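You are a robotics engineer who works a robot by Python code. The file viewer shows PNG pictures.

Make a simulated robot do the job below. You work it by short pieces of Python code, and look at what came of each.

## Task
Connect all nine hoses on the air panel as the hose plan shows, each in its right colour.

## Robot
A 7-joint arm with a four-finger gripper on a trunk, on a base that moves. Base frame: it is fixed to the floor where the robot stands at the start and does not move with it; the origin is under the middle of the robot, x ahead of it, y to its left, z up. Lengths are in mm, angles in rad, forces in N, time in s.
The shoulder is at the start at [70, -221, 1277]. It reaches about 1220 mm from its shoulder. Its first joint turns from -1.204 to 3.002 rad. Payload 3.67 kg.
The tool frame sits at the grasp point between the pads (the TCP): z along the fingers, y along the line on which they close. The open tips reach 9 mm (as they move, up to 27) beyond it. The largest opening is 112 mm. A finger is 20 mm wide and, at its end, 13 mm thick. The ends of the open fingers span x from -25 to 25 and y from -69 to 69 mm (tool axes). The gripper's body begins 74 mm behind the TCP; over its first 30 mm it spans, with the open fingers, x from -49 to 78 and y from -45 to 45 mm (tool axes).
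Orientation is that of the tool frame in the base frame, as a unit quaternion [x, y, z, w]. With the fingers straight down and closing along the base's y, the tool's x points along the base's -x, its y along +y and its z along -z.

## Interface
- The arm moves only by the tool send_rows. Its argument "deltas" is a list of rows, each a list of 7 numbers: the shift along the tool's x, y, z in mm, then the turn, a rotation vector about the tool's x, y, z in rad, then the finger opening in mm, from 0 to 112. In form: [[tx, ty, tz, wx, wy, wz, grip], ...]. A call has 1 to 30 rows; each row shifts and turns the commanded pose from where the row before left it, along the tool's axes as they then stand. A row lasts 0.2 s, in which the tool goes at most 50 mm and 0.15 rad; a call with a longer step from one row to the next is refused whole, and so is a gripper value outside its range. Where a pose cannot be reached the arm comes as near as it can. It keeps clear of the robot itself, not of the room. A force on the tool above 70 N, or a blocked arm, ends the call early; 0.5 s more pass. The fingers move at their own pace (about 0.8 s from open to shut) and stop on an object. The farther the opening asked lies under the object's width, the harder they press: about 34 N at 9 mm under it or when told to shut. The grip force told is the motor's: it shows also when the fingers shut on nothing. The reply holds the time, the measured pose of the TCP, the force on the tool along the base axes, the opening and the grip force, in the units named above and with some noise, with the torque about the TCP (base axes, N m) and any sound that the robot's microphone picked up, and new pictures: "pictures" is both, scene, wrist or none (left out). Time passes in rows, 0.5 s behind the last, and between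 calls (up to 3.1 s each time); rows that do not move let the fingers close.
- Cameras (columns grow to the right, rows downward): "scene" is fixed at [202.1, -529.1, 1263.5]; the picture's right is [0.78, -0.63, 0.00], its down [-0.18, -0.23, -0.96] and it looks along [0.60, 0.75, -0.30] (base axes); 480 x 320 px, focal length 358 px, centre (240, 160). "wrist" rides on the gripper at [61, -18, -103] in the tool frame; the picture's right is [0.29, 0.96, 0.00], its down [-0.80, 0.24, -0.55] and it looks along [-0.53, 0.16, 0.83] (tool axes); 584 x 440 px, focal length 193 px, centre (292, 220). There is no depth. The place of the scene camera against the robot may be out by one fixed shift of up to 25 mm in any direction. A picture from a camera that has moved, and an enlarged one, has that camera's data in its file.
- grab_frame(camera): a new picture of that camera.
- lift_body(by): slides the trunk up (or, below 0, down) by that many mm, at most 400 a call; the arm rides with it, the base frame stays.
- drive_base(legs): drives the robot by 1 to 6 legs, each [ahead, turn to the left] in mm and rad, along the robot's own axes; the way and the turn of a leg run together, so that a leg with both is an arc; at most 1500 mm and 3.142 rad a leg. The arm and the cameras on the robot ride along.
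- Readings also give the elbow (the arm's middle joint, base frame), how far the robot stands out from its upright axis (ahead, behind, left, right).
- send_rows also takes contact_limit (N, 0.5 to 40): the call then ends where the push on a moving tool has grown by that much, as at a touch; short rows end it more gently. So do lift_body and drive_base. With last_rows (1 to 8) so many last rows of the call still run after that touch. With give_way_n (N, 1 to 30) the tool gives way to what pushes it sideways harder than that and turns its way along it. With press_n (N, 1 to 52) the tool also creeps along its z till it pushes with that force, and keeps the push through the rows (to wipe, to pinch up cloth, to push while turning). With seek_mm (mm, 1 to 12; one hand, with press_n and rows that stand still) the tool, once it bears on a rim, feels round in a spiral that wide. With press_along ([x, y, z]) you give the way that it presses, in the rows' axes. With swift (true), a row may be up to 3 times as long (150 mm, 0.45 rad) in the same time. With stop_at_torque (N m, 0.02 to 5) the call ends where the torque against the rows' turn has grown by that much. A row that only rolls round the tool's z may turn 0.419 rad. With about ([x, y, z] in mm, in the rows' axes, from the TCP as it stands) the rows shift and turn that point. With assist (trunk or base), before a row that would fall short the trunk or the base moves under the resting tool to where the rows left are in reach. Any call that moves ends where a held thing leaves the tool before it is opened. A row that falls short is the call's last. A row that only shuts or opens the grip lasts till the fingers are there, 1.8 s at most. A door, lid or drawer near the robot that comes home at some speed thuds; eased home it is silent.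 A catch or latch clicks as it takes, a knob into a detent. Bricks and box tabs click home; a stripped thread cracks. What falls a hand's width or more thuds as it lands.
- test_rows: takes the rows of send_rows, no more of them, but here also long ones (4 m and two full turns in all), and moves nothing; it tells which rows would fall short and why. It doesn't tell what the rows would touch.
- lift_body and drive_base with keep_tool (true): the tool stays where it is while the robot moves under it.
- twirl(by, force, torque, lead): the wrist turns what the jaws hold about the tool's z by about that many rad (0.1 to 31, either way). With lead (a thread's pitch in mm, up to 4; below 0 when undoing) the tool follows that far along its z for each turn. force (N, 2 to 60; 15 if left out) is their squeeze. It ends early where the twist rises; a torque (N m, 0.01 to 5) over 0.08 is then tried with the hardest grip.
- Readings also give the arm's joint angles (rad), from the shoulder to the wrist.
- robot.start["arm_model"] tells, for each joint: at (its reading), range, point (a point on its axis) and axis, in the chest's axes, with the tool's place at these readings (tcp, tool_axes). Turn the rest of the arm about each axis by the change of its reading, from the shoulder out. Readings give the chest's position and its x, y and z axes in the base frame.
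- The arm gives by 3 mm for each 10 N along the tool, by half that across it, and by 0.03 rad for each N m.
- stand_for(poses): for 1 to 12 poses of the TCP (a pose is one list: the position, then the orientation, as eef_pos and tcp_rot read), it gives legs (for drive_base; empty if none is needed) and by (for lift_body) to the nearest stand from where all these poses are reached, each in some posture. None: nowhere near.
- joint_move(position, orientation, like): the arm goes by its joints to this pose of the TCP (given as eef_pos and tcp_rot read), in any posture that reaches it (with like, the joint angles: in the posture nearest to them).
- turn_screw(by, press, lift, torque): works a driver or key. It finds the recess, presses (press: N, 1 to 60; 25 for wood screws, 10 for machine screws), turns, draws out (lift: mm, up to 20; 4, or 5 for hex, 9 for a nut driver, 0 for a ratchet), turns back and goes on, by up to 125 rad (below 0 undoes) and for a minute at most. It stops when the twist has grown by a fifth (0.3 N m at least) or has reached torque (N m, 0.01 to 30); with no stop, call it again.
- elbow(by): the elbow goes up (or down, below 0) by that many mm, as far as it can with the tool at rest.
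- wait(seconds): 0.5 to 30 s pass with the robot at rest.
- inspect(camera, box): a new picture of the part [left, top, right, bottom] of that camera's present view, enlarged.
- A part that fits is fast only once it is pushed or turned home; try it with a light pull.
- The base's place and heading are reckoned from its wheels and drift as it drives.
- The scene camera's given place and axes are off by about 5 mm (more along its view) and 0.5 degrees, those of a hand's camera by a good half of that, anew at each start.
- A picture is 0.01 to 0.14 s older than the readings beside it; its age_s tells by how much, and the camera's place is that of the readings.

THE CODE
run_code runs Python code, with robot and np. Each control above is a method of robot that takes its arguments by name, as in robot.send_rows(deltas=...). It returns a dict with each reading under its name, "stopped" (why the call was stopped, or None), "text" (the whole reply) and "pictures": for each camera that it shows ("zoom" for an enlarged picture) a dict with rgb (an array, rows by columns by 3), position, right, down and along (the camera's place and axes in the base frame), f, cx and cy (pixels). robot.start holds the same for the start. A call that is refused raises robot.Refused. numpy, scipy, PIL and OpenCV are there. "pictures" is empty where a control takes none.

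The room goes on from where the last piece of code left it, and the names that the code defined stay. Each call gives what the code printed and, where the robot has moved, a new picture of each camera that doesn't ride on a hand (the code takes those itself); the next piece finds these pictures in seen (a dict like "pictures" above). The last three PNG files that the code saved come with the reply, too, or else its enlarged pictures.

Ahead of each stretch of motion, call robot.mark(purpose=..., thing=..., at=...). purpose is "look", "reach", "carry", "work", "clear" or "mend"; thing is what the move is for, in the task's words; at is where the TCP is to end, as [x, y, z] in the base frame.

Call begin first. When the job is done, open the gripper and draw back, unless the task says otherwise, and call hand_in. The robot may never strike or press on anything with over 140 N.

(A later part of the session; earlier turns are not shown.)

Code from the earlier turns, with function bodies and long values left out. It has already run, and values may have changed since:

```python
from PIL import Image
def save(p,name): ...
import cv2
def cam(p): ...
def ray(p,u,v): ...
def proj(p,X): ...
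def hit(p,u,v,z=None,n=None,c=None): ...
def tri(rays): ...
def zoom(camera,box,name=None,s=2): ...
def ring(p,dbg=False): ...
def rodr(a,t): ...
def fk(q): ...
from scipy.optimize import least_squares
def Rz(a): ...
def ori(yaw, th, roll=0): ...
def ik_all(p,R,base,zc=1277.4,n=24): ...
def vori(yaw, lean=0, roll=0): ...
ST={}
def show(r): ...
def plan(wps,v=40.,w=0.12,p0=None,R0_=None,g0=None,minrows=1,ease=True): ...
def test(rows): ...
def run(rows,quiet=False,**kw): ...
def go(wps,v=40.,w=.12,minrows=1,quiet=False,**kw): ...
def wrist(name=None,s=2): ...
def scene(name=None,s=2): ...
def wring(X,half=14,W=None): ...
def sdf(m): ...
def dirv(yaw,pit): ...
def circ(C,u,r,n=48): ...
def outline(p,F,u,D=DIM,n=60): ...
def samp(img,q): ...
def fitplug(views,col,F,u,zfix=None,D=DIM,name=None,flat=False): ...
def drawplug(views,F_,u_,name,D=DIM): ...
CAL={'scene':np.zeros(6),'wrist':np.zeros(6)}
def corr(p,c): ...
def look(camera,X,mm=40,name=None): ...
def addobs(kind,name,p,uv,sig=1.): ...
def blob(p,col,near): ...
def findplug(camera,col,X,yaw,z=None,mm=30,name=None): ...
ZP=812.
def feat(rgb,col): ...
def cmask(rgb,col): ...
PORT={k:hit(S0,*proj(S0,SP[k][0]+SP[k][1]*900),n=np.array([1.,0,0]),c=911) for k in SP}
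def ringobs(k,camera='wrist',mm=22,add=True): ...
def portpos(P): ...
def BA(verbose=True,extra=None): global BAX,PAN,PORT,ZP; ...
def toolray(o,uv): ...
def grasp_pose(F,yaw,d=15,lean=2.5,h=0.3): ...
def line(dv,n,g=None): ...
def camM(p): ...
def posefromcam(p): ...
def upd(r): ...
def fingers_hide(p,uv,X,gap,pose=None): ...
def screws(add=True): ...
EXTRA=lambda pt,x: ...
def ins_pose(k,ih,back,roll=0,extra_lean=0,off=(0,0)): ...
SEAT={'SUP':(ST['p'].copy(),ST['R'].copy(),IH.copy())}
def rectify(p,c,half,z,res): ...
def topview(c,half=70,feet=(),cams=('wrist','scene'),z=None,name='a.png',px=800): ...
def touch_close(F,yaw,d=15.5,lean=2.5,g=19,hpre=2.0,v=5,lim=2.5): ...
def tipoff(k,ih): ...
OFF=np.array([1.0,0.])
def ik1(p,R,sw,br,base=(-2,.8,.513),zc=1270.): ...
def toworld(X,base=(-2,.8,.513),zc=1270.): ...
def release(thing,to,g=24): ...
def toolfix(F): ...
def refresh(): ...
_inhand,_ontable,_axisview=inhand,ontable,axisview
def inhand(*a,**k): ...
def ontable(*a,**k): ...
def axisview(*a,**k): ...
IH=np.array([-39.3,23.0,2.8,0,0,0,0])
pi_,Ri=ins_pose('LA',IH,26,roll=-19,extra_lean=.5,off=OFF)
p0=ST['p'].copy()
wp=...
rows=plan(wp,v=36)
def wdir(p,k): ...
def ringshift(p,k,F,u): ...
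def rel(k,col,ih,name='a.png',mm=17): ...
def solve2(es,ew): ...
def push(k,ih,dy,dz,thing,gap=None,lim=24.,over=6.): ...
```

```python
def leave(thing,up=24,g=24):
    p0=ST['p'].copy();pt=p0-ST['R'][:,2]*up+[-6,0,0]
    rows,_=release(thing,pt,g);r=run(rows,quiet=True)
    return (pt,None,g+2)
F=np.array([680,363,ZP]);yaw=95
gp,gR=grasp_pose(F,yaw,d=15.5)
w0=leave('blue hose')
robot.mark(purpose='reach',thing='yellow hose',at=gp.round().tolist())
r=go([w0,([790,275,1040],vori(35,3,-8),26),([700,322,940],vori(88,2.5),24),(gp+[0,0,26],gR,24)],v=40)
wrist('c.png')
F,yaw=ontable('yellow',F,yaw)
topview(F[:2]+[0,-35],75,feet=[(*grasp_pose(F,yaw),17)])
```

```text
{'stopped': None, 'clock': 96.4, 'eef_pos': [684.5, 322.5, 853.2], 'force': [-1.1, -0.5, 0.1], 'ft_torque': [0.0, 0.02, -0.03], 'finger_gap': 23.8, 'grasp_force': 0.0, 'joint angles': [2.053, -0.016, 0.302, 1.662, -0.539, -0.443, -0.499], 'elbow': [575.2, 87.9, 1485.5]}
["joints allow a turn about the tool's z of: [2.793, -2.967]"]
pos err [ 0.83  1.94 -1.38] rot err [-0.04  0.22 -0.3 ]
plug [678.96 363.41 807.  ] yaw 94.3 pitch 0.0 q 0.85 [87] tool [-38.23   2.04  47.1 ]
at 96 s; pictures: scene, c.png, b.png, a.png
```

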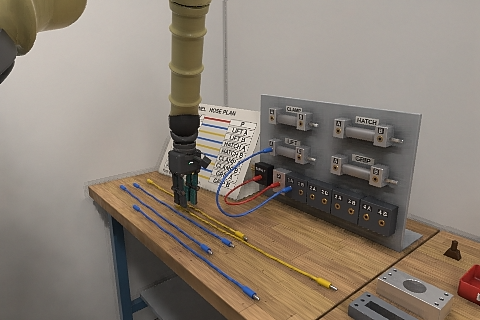

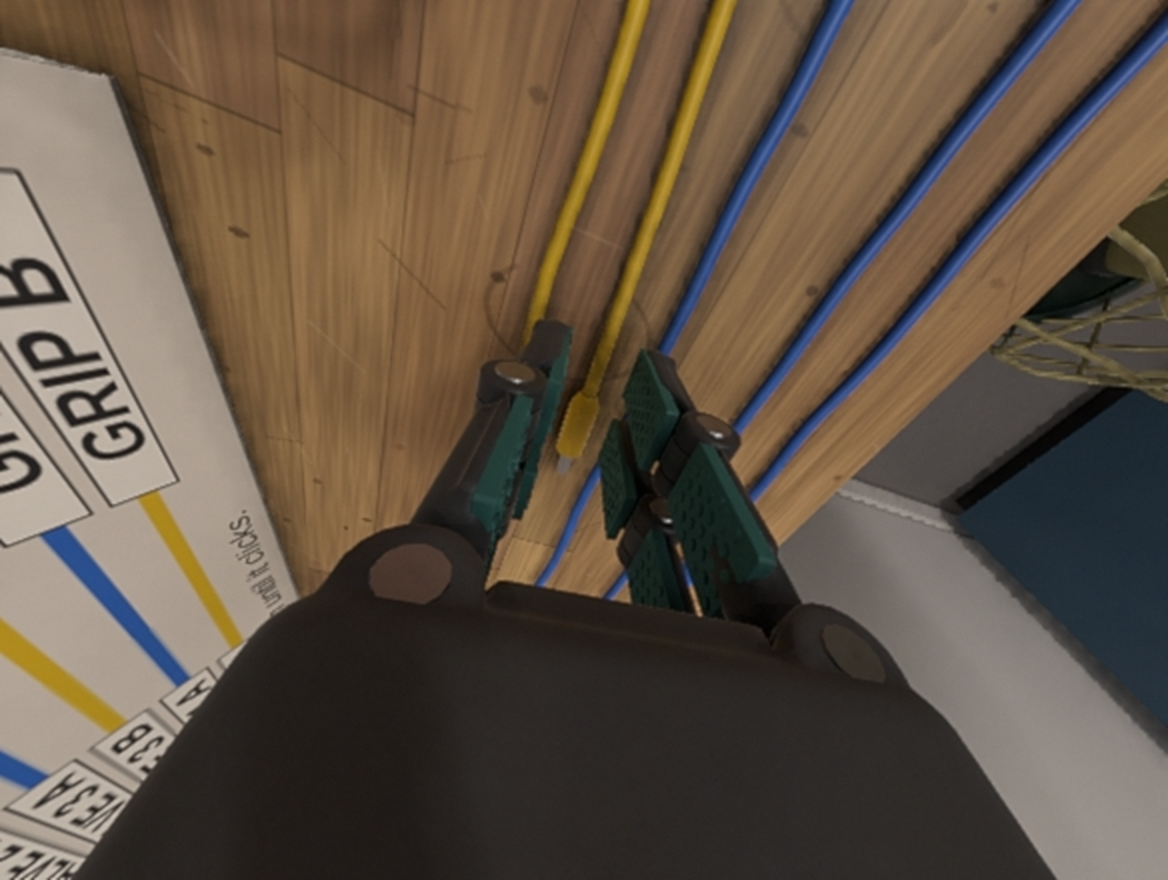

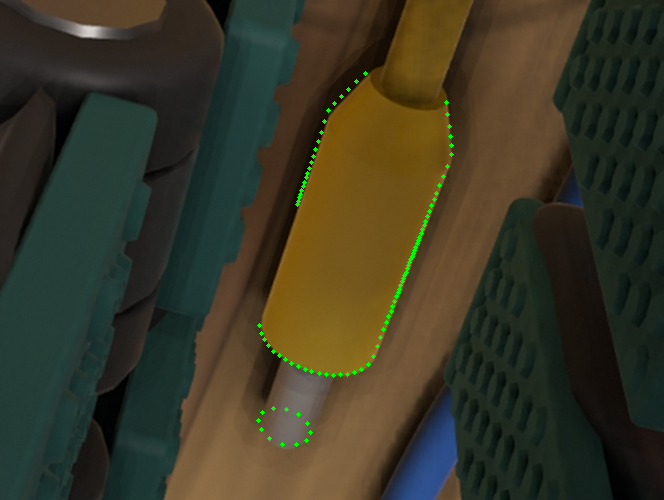

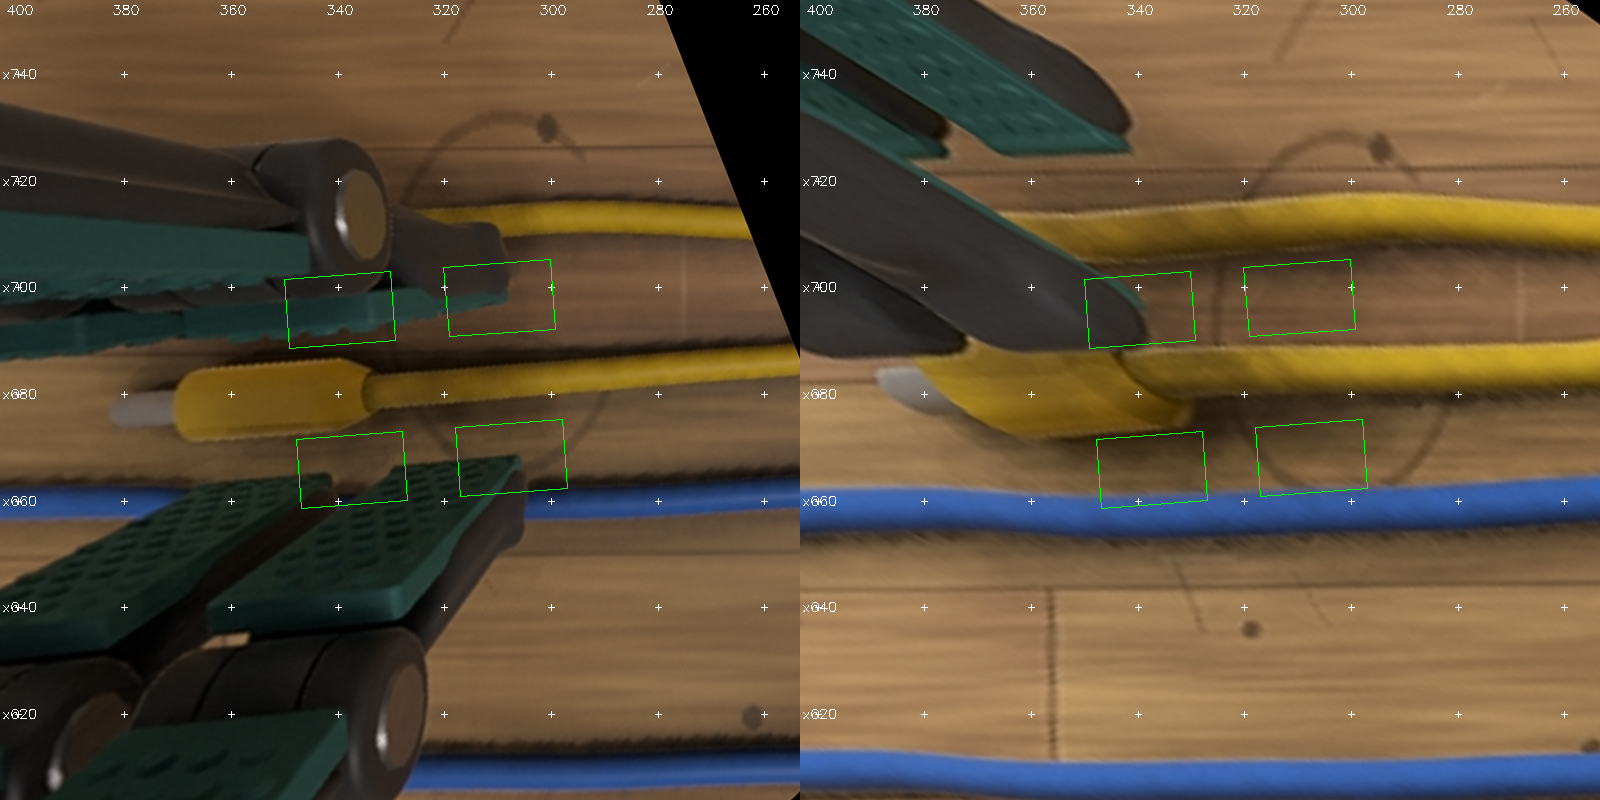

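```python
r=touch_close(F+[1.0,0,0],yaw,d=15.0,g=17.5)
IH=inhand('yellow',[-40,23.2,2.5],cams=('wrist',))
Ss=corr(scene(),CAL['scene'])
zz=look('scene',[760,170,850],130,'b.png')
```

```text
{'stopped': None, 'clock': 99.7, 'eef_pos': [681.6, 319.4, 828.5], 'force': [-0.5, 1.4, -0.1], 'ft_torque': [0.03, 0.02, 0.0], 'finger_gap': 12.5, 'grasp_force': 31.3, 'joint angles': [2.019, -0.031, 0.281, 1.656, -0.543, -0.4, -0.485], 'elbow': [578.7, 100.6, 1468.8]}
["joints allow a turn about the tool's z of: [4.538, -2.967]", 'a touch in row 8; it went on from row 11']
vs plan [-1.09 -2.25  0.12]
in hand x,z,pitch,y,yaw,shift [-42.82  24.08   5.6   -1.23  -0.29   0.     0.  ] q 0.92 [52] world pitch -2.8
at 100 s; pictures: scene, a.png, b.png
```

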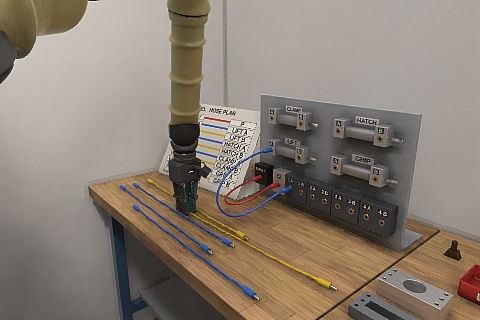

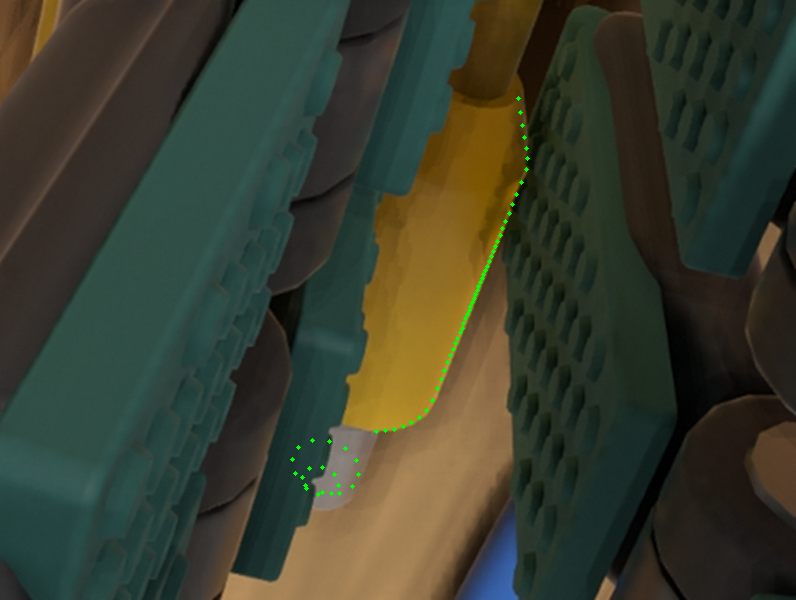

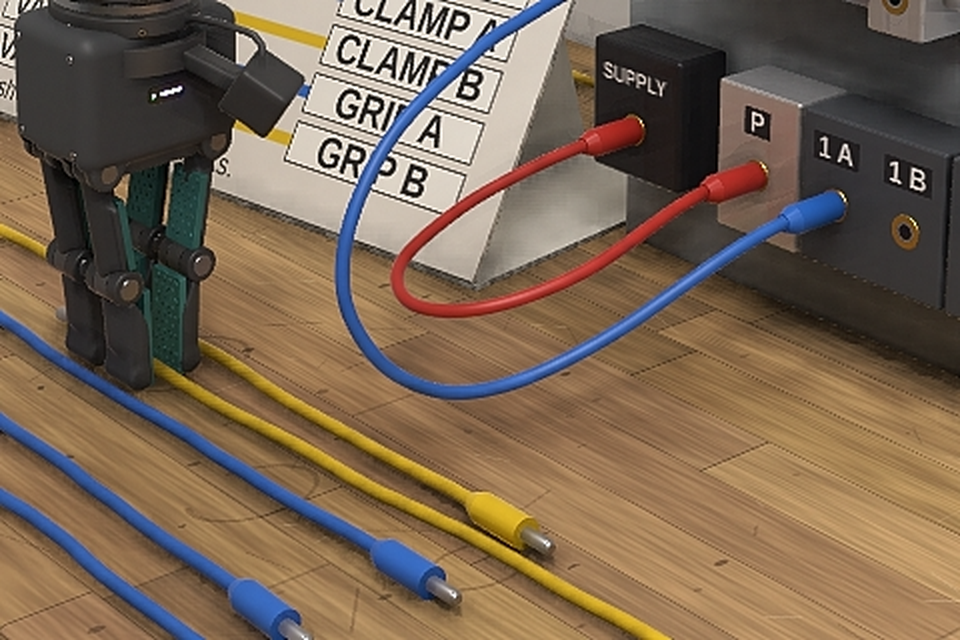

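```python
IH=np.array([-43.3,23.4,2.7,0,0,0,0])
pi_,Ri=ins_pose('LB',IH,25,roll=-19,extra_lean=.3,off=(2,0))
robot.mark(purpose='carry',thing='yellow hose',at=(pi_+[25,0,0]).round().tolist())
p0=ST['p'].copy()
wp=[(p0+[-2,0,30],None,2),([635,290,950],vori(80,3),2),([645,150,1040],vori(45,3,-4),2),([760,85,1035],vori(10,3,-14),2),(pi_+[-18,-3,3],Ri,2),(pi_,Ri,2)]
rows=plan(wp,v=36);test(rows)
r=go(wp,v=36)
scene('b.png')
d=rel('LB','yellow',IH)
```

```text
every row is in reach
{'stopped': None, 'clock': 103.9, 'eef_pos': [852.1, 108.7, 996.2], 'force': [0.3, 0.0, -1.2], 'ft_torque': [0.01, -0.01, -0.01], 'finger_gap': 12.5, 'grasp_force': 31.2, 'joint angles': [2.196, -0.201, -0.274, 1.58, 0.014, -0.757, 0.452], 'elbow': [505.1, 132.6, 1546.3]}
["joints allow a turn about the tool's z of: [1.222, -4.189]"]
pos err [2.61 2.03 1.95] rot err [-0.6  -0.18  0.27]
scene off 3.25  (plug shift -0.54 -0.60 on 21 pts, ring shift -0.00 0.00 q 1.00) gap 7.9
wrist off 2.01  (plug shift -1.60 -0.30 on 52 pts, ring shift 0.00 0.00 q 0.00) gap 7.6
stem off (y,z) [2.53 2.43] model [-7.78  4.12  1.84]
at 104 s; pictures: scene, b.png, a.png
```

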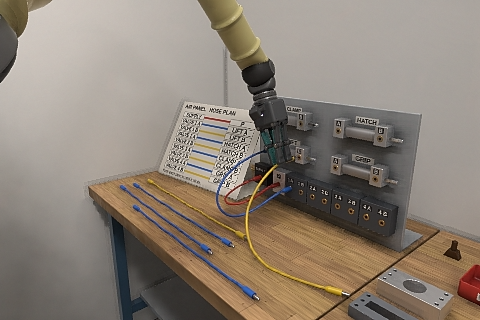

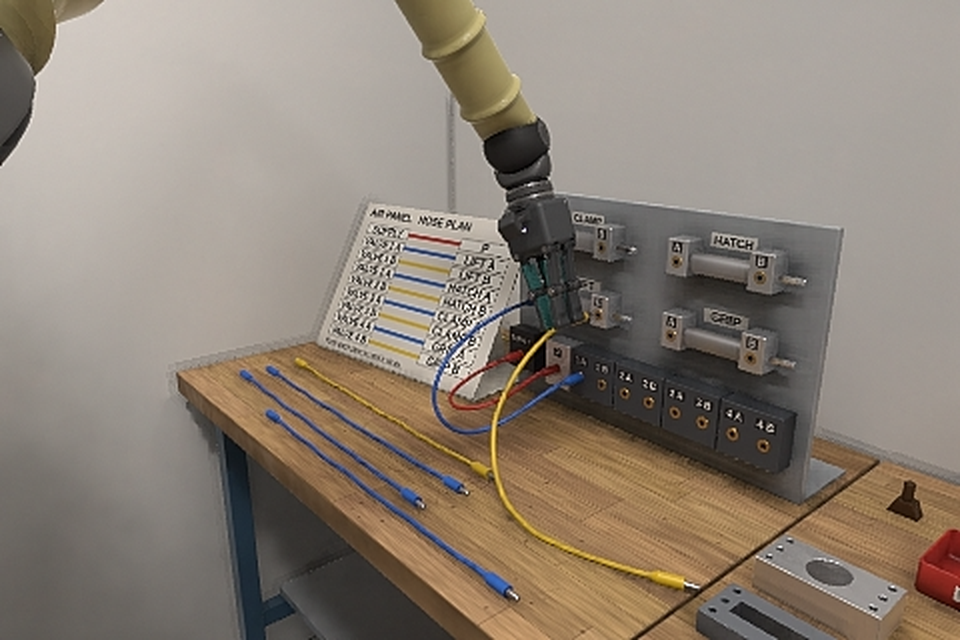

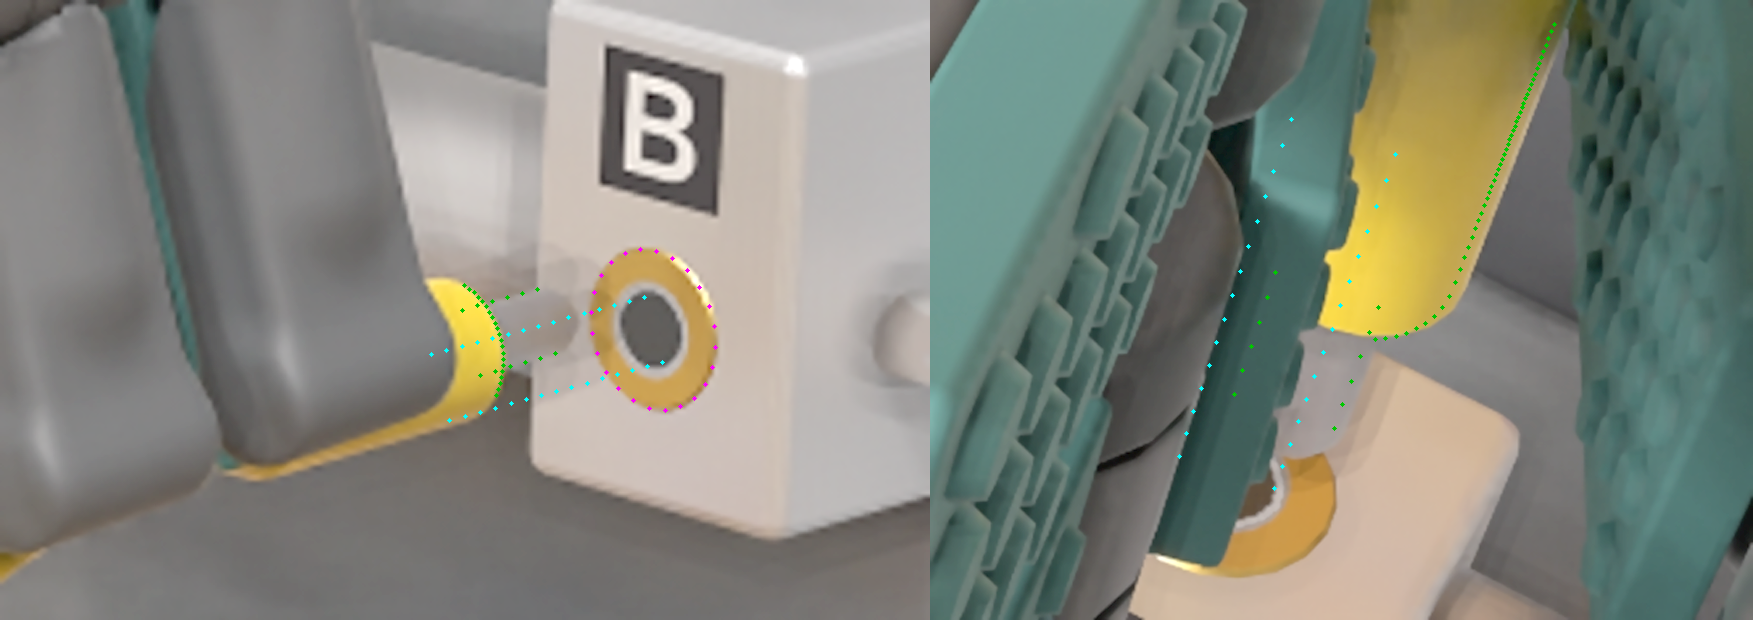

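```python
print(solve2(3.1,3.0))
r=push('LB',IH,-3.5,-1.9,'yellow hose',gap=7.7)
vs=axisview('LB',ih=IH)
Ss=corr(scene('c.png'),CAL['scene'])
```

```text
[3.43 1.86]
entered [6.1  0.81 0.18] moved [13.88 -3.31 -1.66] [-3.3, 1.2, 0.9] None
{'stopped': None, 'clock': 107.6, 'eef_pos': [875.9, 105.1, 994.9], 'force': [-18.4, 2.2, 1.2], 'ft_torque': [-0.03, 0.31, -0.07], 'finger_gap': 12.5, 'grasp_force': 30.7, 'joint angles': [2.162, -0.168, -0.283, 1.508, 0.005, -0.799, 0.435], 'elbow': [522.3, 124.7, 1534.3]}
["joints allow a turn about the tool's z of: [2.967, -4.189]", 'heard: snap']
tip-port [15.92  0.67 -0.8 ]
tip - port [16.51  0.77 -0.8 ]
at 108 s; pictures: scene, a.png, c.png
```

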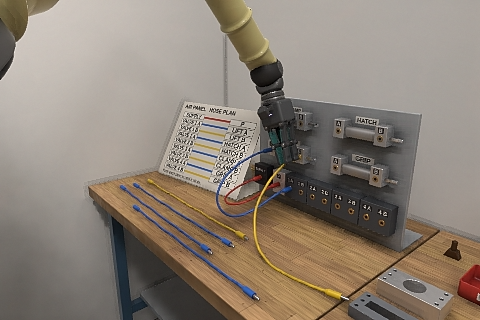

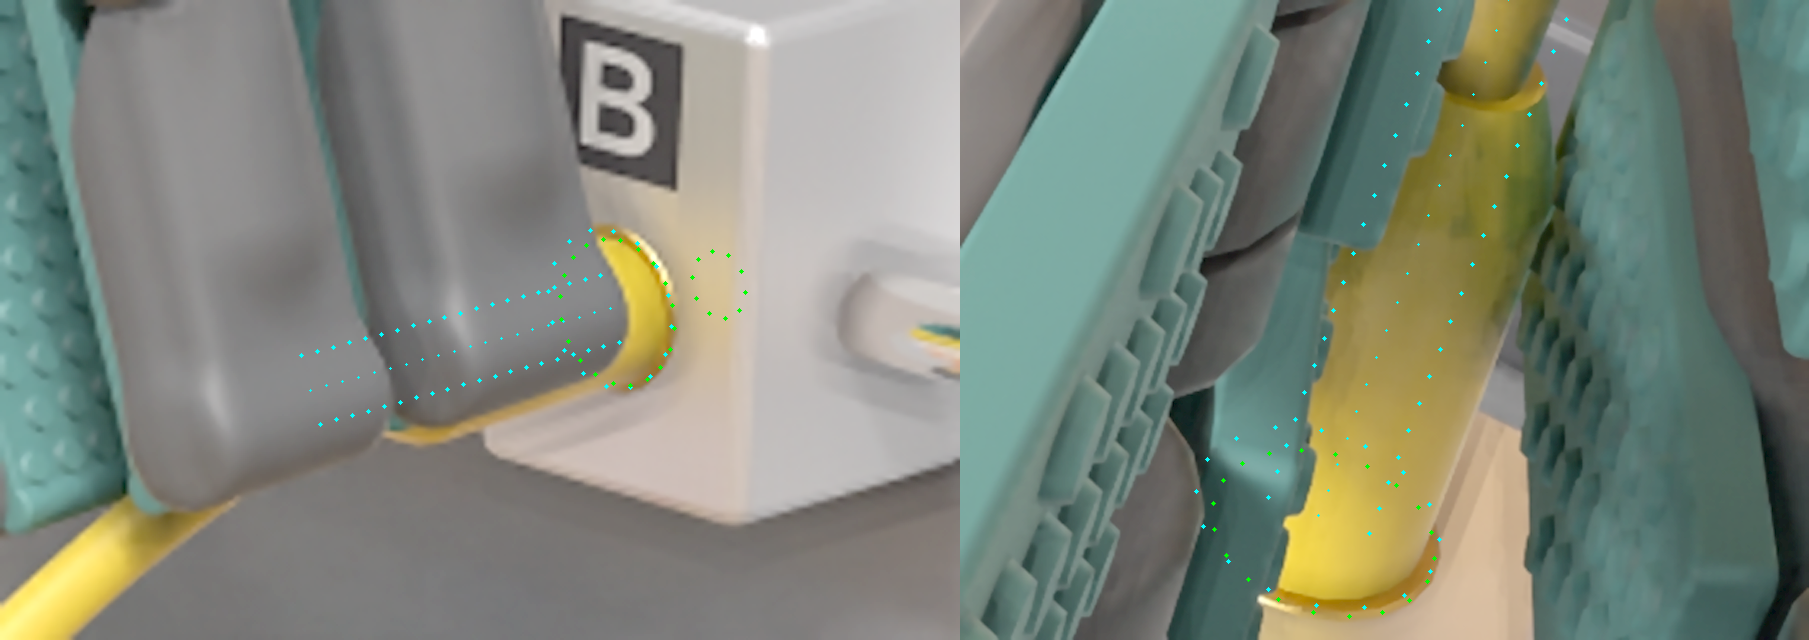

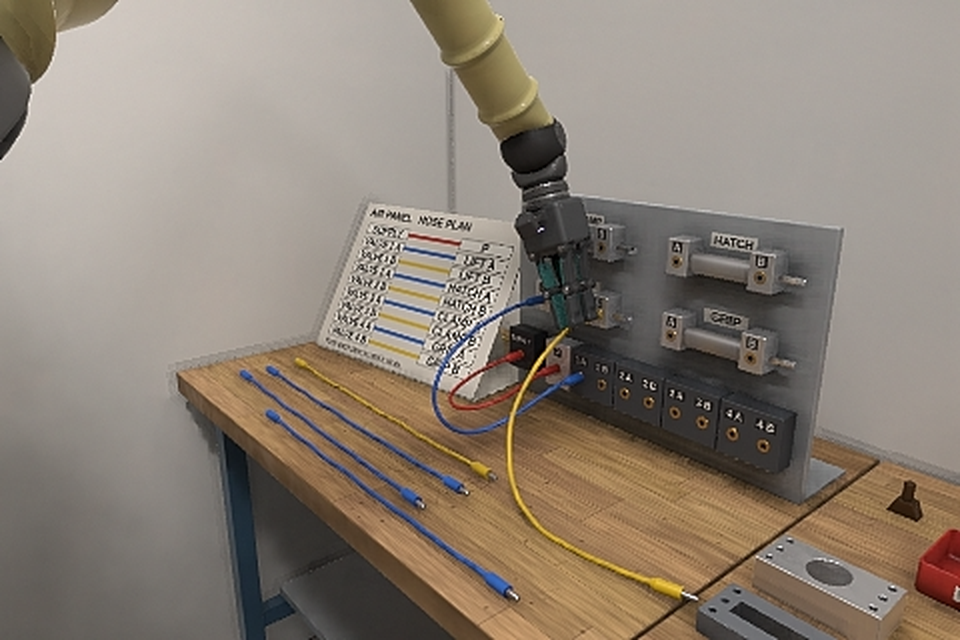

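```python
Xg=hit(Ss,683/2,593/2,ZP)
F,u,q,p=findplug('scene','yellow',Xg,-78,name='b.png');yaw=np.degrees(np.arctan2(u[1],u[0]));print(F,yaw,q)
gp,gR=grasp_pose(F,yaw,d=15.5)
w0=leave('yellow hose')
robot.mark(purpose='reach',thing='yellow hose',at=gp.round().tolist())
wp=[w0,([815,50,1030],vori(-15,3,-8),26),([720,-135,930],vori(yaw+8,2.5),26),(gp+[0,0,26],gR,26)]
test(plan(wp))
r=go(wp,v=40)
wrist('c.png')
F,yaw=ontable('yellow',F,yaw)
topview(F[:2]+[0,30],75,feet=[(*grasp_pose(F,yaw),20)])
```

```text
[ 707.51 -208.83  807.  ] -72.45397914869106 0.8333333333333334
every row is in reach
{'stopped': None, 'clock': 111.9, 'eef_pos': [692.9, -168.9, 854.5], 'force': [-0.2, -0.2, -0.4], 'ft_torque': [-0.02, 0.02, 0.01], 'finger_gap': 25.6, 'grasp_force': 0.1, 'joint angles': [2.238, 0.335, -0.354, 2.11, 0.513, -0.087, 0.789], 'elbow': [612.4, -121.9, 1550.6]}
["joints allow a turn about the tool's z of: [2.967, -5.585]"]
pos err [-2.7  -0.25  0.47] rot err [ 0.02  0.12 -0.23]
plug [ 705.73 -208.31  807.  ] yaw -74.6 pitch 0.0 q 0.69 [111] tool [-39.1    1.37  48.95]
at 112 s; pictures: scene, c.png, b.png, a.png
```

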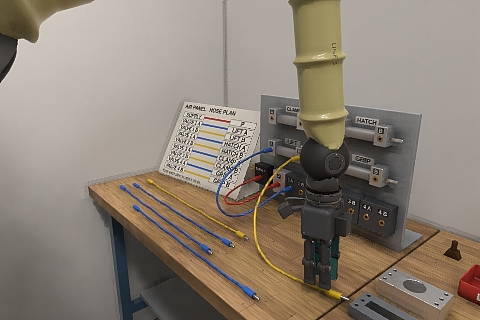

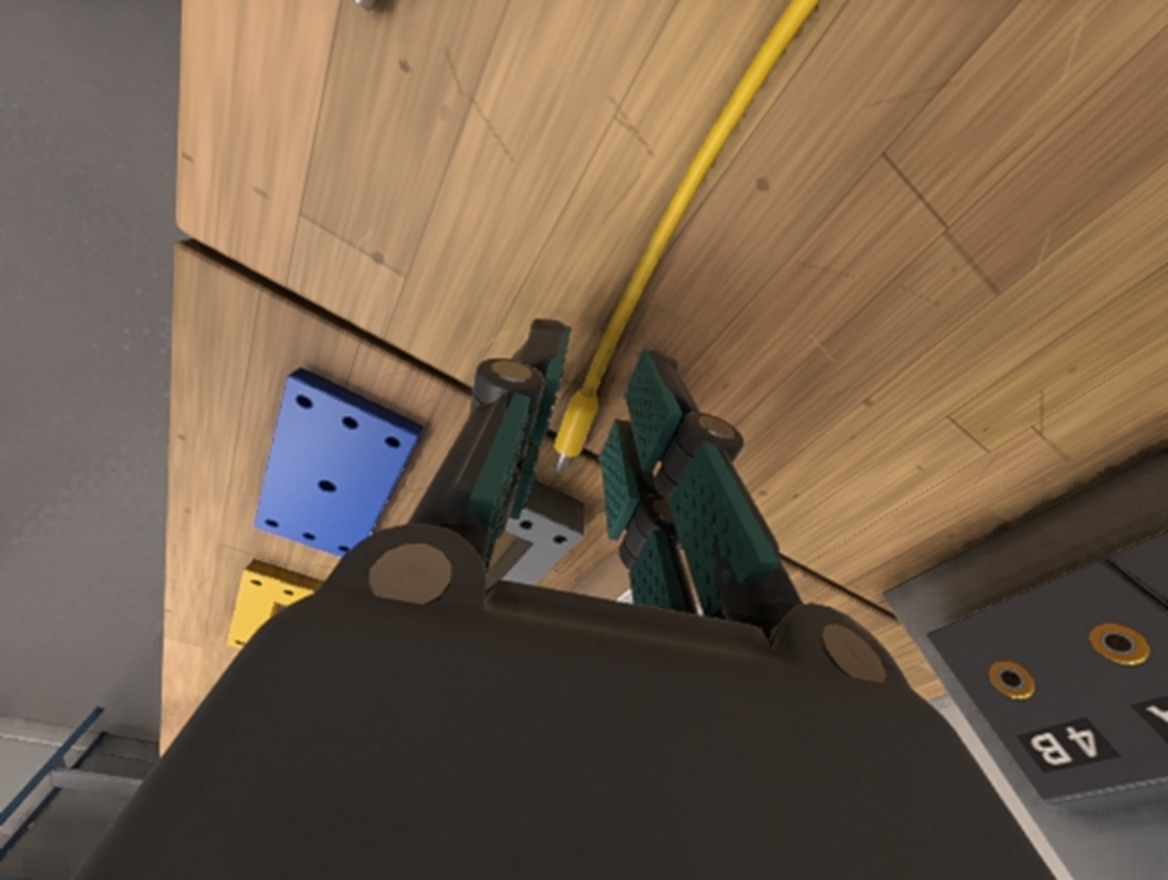

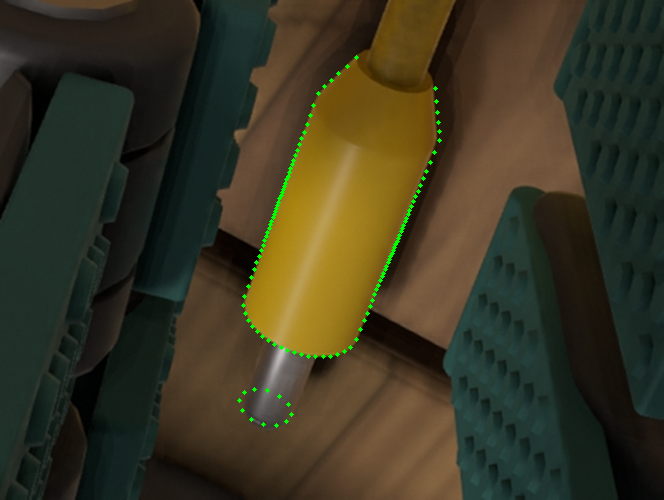

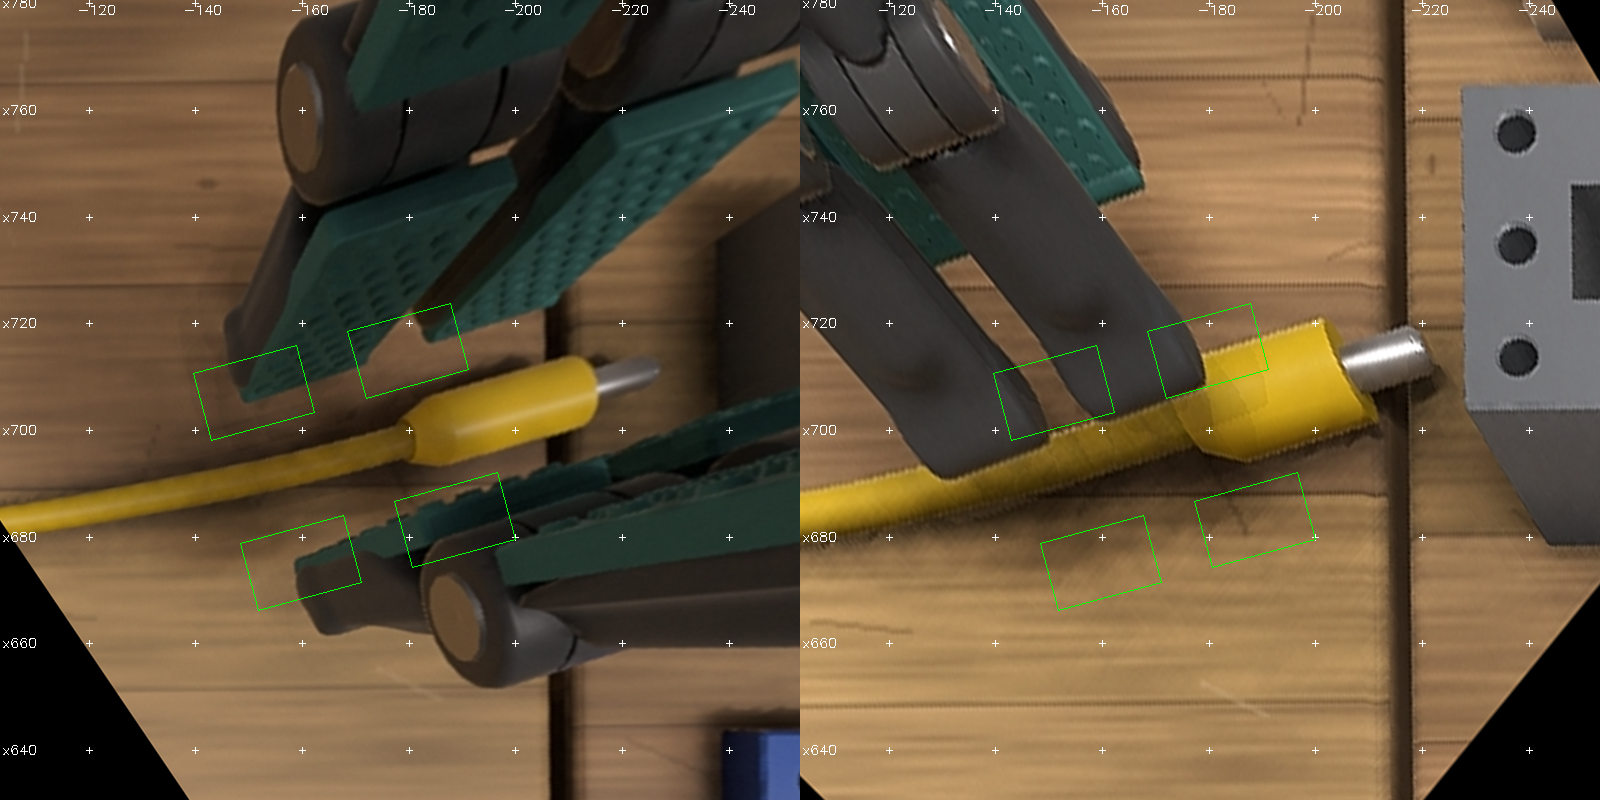

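```python
for k in ('4A','4B'): ringobs(k,mm=18)
r=touch_close(toolfix(F),yaw,d=14.,g=20)
IH=inhand('yellow',[-39.5,23.2,2.5])
```

```text
{'stopped': None, 'clock': 115.5, 'eef_pos': [697.6, -168.6, 827.8], 'force': [-0.7, 0.7, 3.8], 'ft_torque': [-0.03, 0.02, 0.0], 'finger_gap': 13.0, 'grasp_force': 31.1, 'joint angles': [2.18, 0.354, -0.328, 2.075, 0.531, -0.065, 0.801], 'elbow': [628.7, -123.1, 1525.3]}
["joints allow a turn about the tool's z of: [2.967, -5.585]", 'a touch in row 10; it went on from row 12']
vs plan [0.47 1.64 0.24]
in hand x,z,pitch,y,yaw,shift [-40.23  23.13   2.3   -1.02   0.48   1.24  -0.53] q 0.95 [70, 53] world pitch 0.3
at 116 s; pictures: scene, a.png
```

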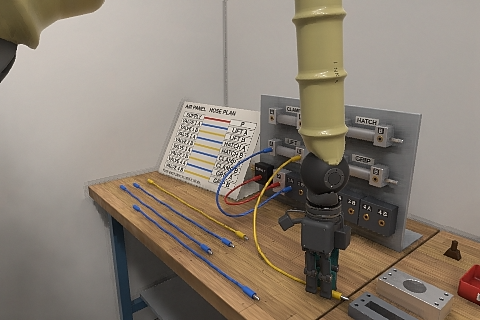

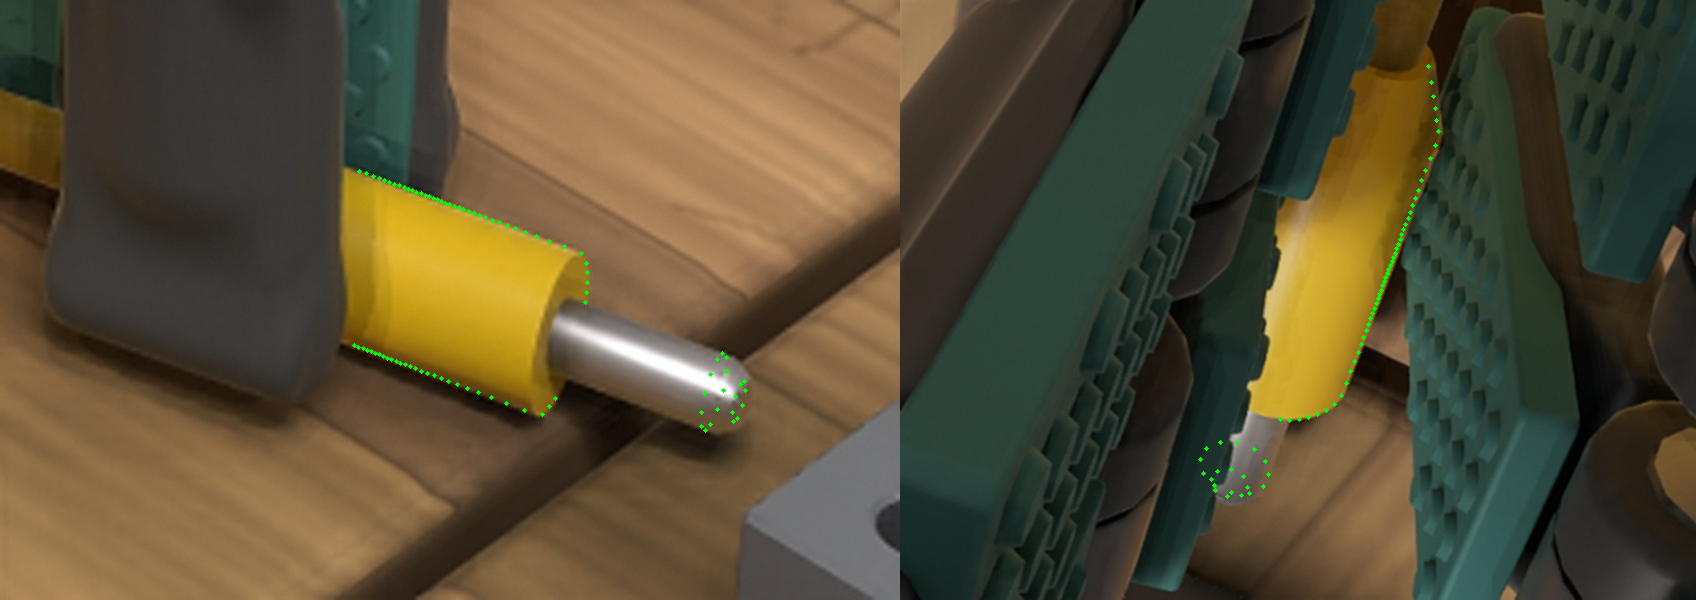

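```python
def tiptool(ih):
    a=np.radians(ih[2]);return np.array([ih[0]-15*np.cos(a),ih[3],ih[1]+15*np.sin(a)])
def ins_pose(k,ih,back,roll=0,extra_lean=0,off=(0,0)):
    yaw=np.degrees(PAN[3]/1000);R=vori(yaw,ih[2]+extra_lean,roll);n=dirv(np.radians(yaw),0)
    return PORT[k]+n*(15-back)+np.array([0,off[0],off[1]])-R@tiptool(ih),R
def tipoff(k,ih): return (ST['p']+np.array(ST['r']['eef_pos']))/2+ST['R']@tiptool(ih)-PORT[k]
def ringfit(p,k,excl=None,R0=3.6):
    n=dirv(PAN[3]/1000,0);im=cv2.GaussianBlur(p['rgb'],(3,3),0).astype(float);ft=(im[...,0]-im[...,2])/(im[...,0]+im[...,2]+20)
    green=cv2.dilate(((im[...,1]>im[...,0]*1.08)).astype(np.uint8),np.ones((7,7))).astype(float)
    a=proj(p,circ(PORT[k],n,6.6,72));b=proj(p,circ(PORT[k],n,7.8,72))
    J=np.stack([proj(p,PORT[k]+[0,1,0])-proj(p,PORT[k]),proj(p,PORT[k]+[0,0,1])-proj(p,PORT[k])],1);s=p['f']/((PORT[k]-p['position'])@p['along'])
    def sc(sh):
        w=(samp(green,a+sh)<.5)&(samp(green,b+sh)<.5)
        if excl is not None: w&=~excl(b+sh)&~excl(a+sh)
        v=np.clip(samp(ft,a+sh)-samp(ft,b+sh),-.25,.25);return v[w].sum(),w
    sh=np.zeros(2)
    for R_,st in((R0,.45),(.6,.15),(.15,.05)):
        sh=sh+max((sc(sh+[dx,dy])[0],dx,dy) for dx in np.arange(-R_,R_+1e-6,st)*s for dy in np.arange(-R_,R_+1e-6,st)*s)[1:]
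    v,w=sc(sh);return sh,v,((a+b)/2+sh)[w]
def rel2(k,col,ih,others,name='a.png',mm=17,R0=3.6):
    refresh();n=dirv(PAN[3]/1000,0);an=np.radians(ih[2]);tp,tR=ST['p'],ST['R']
    F=tp+tR@np.array([ih[0],ih[3],ih[1]]);u=tR@np.array([-np.cos(an),0,np.sin(an)])
    A=[];B=[];tiles=[]
    pw=look('wrist',F+u*6,mm);s=pw['f']/((F-pw['position'])@pw['along']);a_=proj(pw,F-u*30);b_=proj(pw,F+u*14)
    def excl(q):
        t=np.clip((q-a_)@(b_-a_)/((b_-a_)@(b_-a_)),0,1);return np.linalg.norm(q-a_-t[:,None]*(b_-a_),axis=1)<3.6*s
    for kk in [k]+list(others):
        p=pw if kk==k else look('wrist',PORT[kk],15);sh,v,pts=ringfit(p,kk,excl if kk==k else None,R0)
        J=np.stack([proj(p,PORT[kk]+e)-proj(p,PORT[kk]) for e in np.eye(3)],1);ss=p['f']/((PORT[kk]-p['position'])@p['along'])
        good=v>(3 if kk==k else 7)
        if good: wgt=(1 if v>7 else .6)/ss/.15;A.append(J*wgt);B.append(sh*wgt)
        print(' ring',kk,(sh/ss).round(2),round(v,1),'' if good else 'not used')
        if kk==k: rp=pts
        else:
            im=p['rgb'].copy()
            for q in pts: cv2.circle(im,(int(q[0]),int(q[1])),2,(255,0,255),-1)
            tiles.append(cv2.resize(im,(280,210)))
    A.append(np.eye(3)/1.5);B.append(np.zeros(3));A=np.vstack(A);B=np.concatenate(B);dl=np.linalg.lstsq(A,B,rcond=None)[0]
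    print(' panel shift',dl,'sd',np.sqrt(np.diag(np.linalg.inv(A.T@A))),'res',np.abs(A@dl-B).max().round(1))
    T=F+u*15;e=T-PORT[k]-dl;ims=[]
    for c in ('scene','wrist'):
        p=pw if c=='wrist' else look(c,F+u*6,mm);w=wdir(p,k);ST.setdefault('Wd',{})[c]=w;P_=PORT[k]+(dl if c=='wrist' else 0);T_=T-(0 if c=='wrist' else dl)
        kk=620/p['rgb'].shape[0];im=cv2.resize(cv2.bilateralFilter(p['rgb'],5,20,3),None,fx=kk,fy=kk,interpolation=cv2.INTER_CUBIC);im=(255*np.clip(im/200.,0,1)**.6).astype(np.uint8)
        for t in np.arange(0,30,2.):
            for sg in(-3,3): q=proj(p,P_-n*t+w*sg)*kk;cv2.circle(im,(int(q[0]),int(q[1])),2,(0,255,255),-1)
        for q in (rp if c=='wrist' else proj(p,circ(P_,n,7.2,24)))*kk: cv2.circle(im,(int(q[0]),int(q[1])),2,(255,0,255),-1)
        for q in np.vstack([proj(p,circ(T_-u*15,u,6.45,24))]+[proj(p,np.array([T_-u*t+w*sg for t in np.arange(1.5,13,2.)])) for sg in(-3,3)])*kk: cv2.circle(im,(int(q[0]),int(q[1])),2,(0,170,0),-1)
        ims.append(im);print(' ',c,'px/mm %.1f'%(kk*p['f']/((F-p['position'])@p['along'])),'predicted off %.2f'%(e@w))
    im=np.hstack(ims)
    if tiles:
        t=np.hstack(tiles[:6]);im=np.vstack([im,np.pad(t,((0,0),(0,im.shape[1]-t.shape[1]),(0,0)))])
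    Image.fromarray(im).save(name);print('stem off',e,'model',tipoff(k,ih));return e
IH=np.array([-40.2,23.2,2.5,-1.0,0,0,0])
pi_,Ri=ins_pose('1B',IH,25,roll=30,extra_lean=.3)
robot.mark(purpose='carry',thing='yellow hose',at=(pi_+[25,0,0]).round().tolist())
p0=ST['p'].copy()
wp=[(p0+[0,3,32],None,2),([765,-80,900],vori(-35,3,14),2),([815,35,902],vori(-5,3,28),2),(pi_+[-16,-4,1],Ri,2),(pi_,Ri,2)]
test(plan(wp,v=34))
r=go(wp,v=34)
scene('b.png');wrist('c.png')
e=rel2('1B','yellow',IH,['2A','2B'])
```

```text
every row is in reach
{'stopped': None, 'clock': 119.1, 'eef_pos': [853.9, 76.0, 894.0], 'force': [0.2, 0.1, -0.9], 'ft_torque': [-0.05, -0.02, 0.02], 'finger_gap': 13.2, 'grasp_force': 31.6, 'joint angles': [2.122, 0.693, 0.234, 1.712, -0.084, -0.3, 0.08], 'elbow': [644.3, -268.4, 1459.8]}
["joints allow a turn about the tool's z of: [3.84, -3.84]"]
pos err [ 1.    1.12 -0.63] rot err [ 0.16 -0.19 -0.21]
 ring 1B [ 1.65 -1.45] 8.2 
 ring 2A [-3.4   0.15] 0.8 not used
 ring 2B [ 1.7  -1.85] 9.4 
 panel shift [-1.49  1.6  -0.45] sd [0.34 0.12 0.24] res 1.3
  scene px/mm 11.1 predicted off -0.31
  wrist px/mm 18.5 predicted off -0.48
stem off [-7.41 -0.73  0.04] model [-9.37  0.34 -0.11]
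at 119 s; pictures: scene, b.png, c.png, a.png
```

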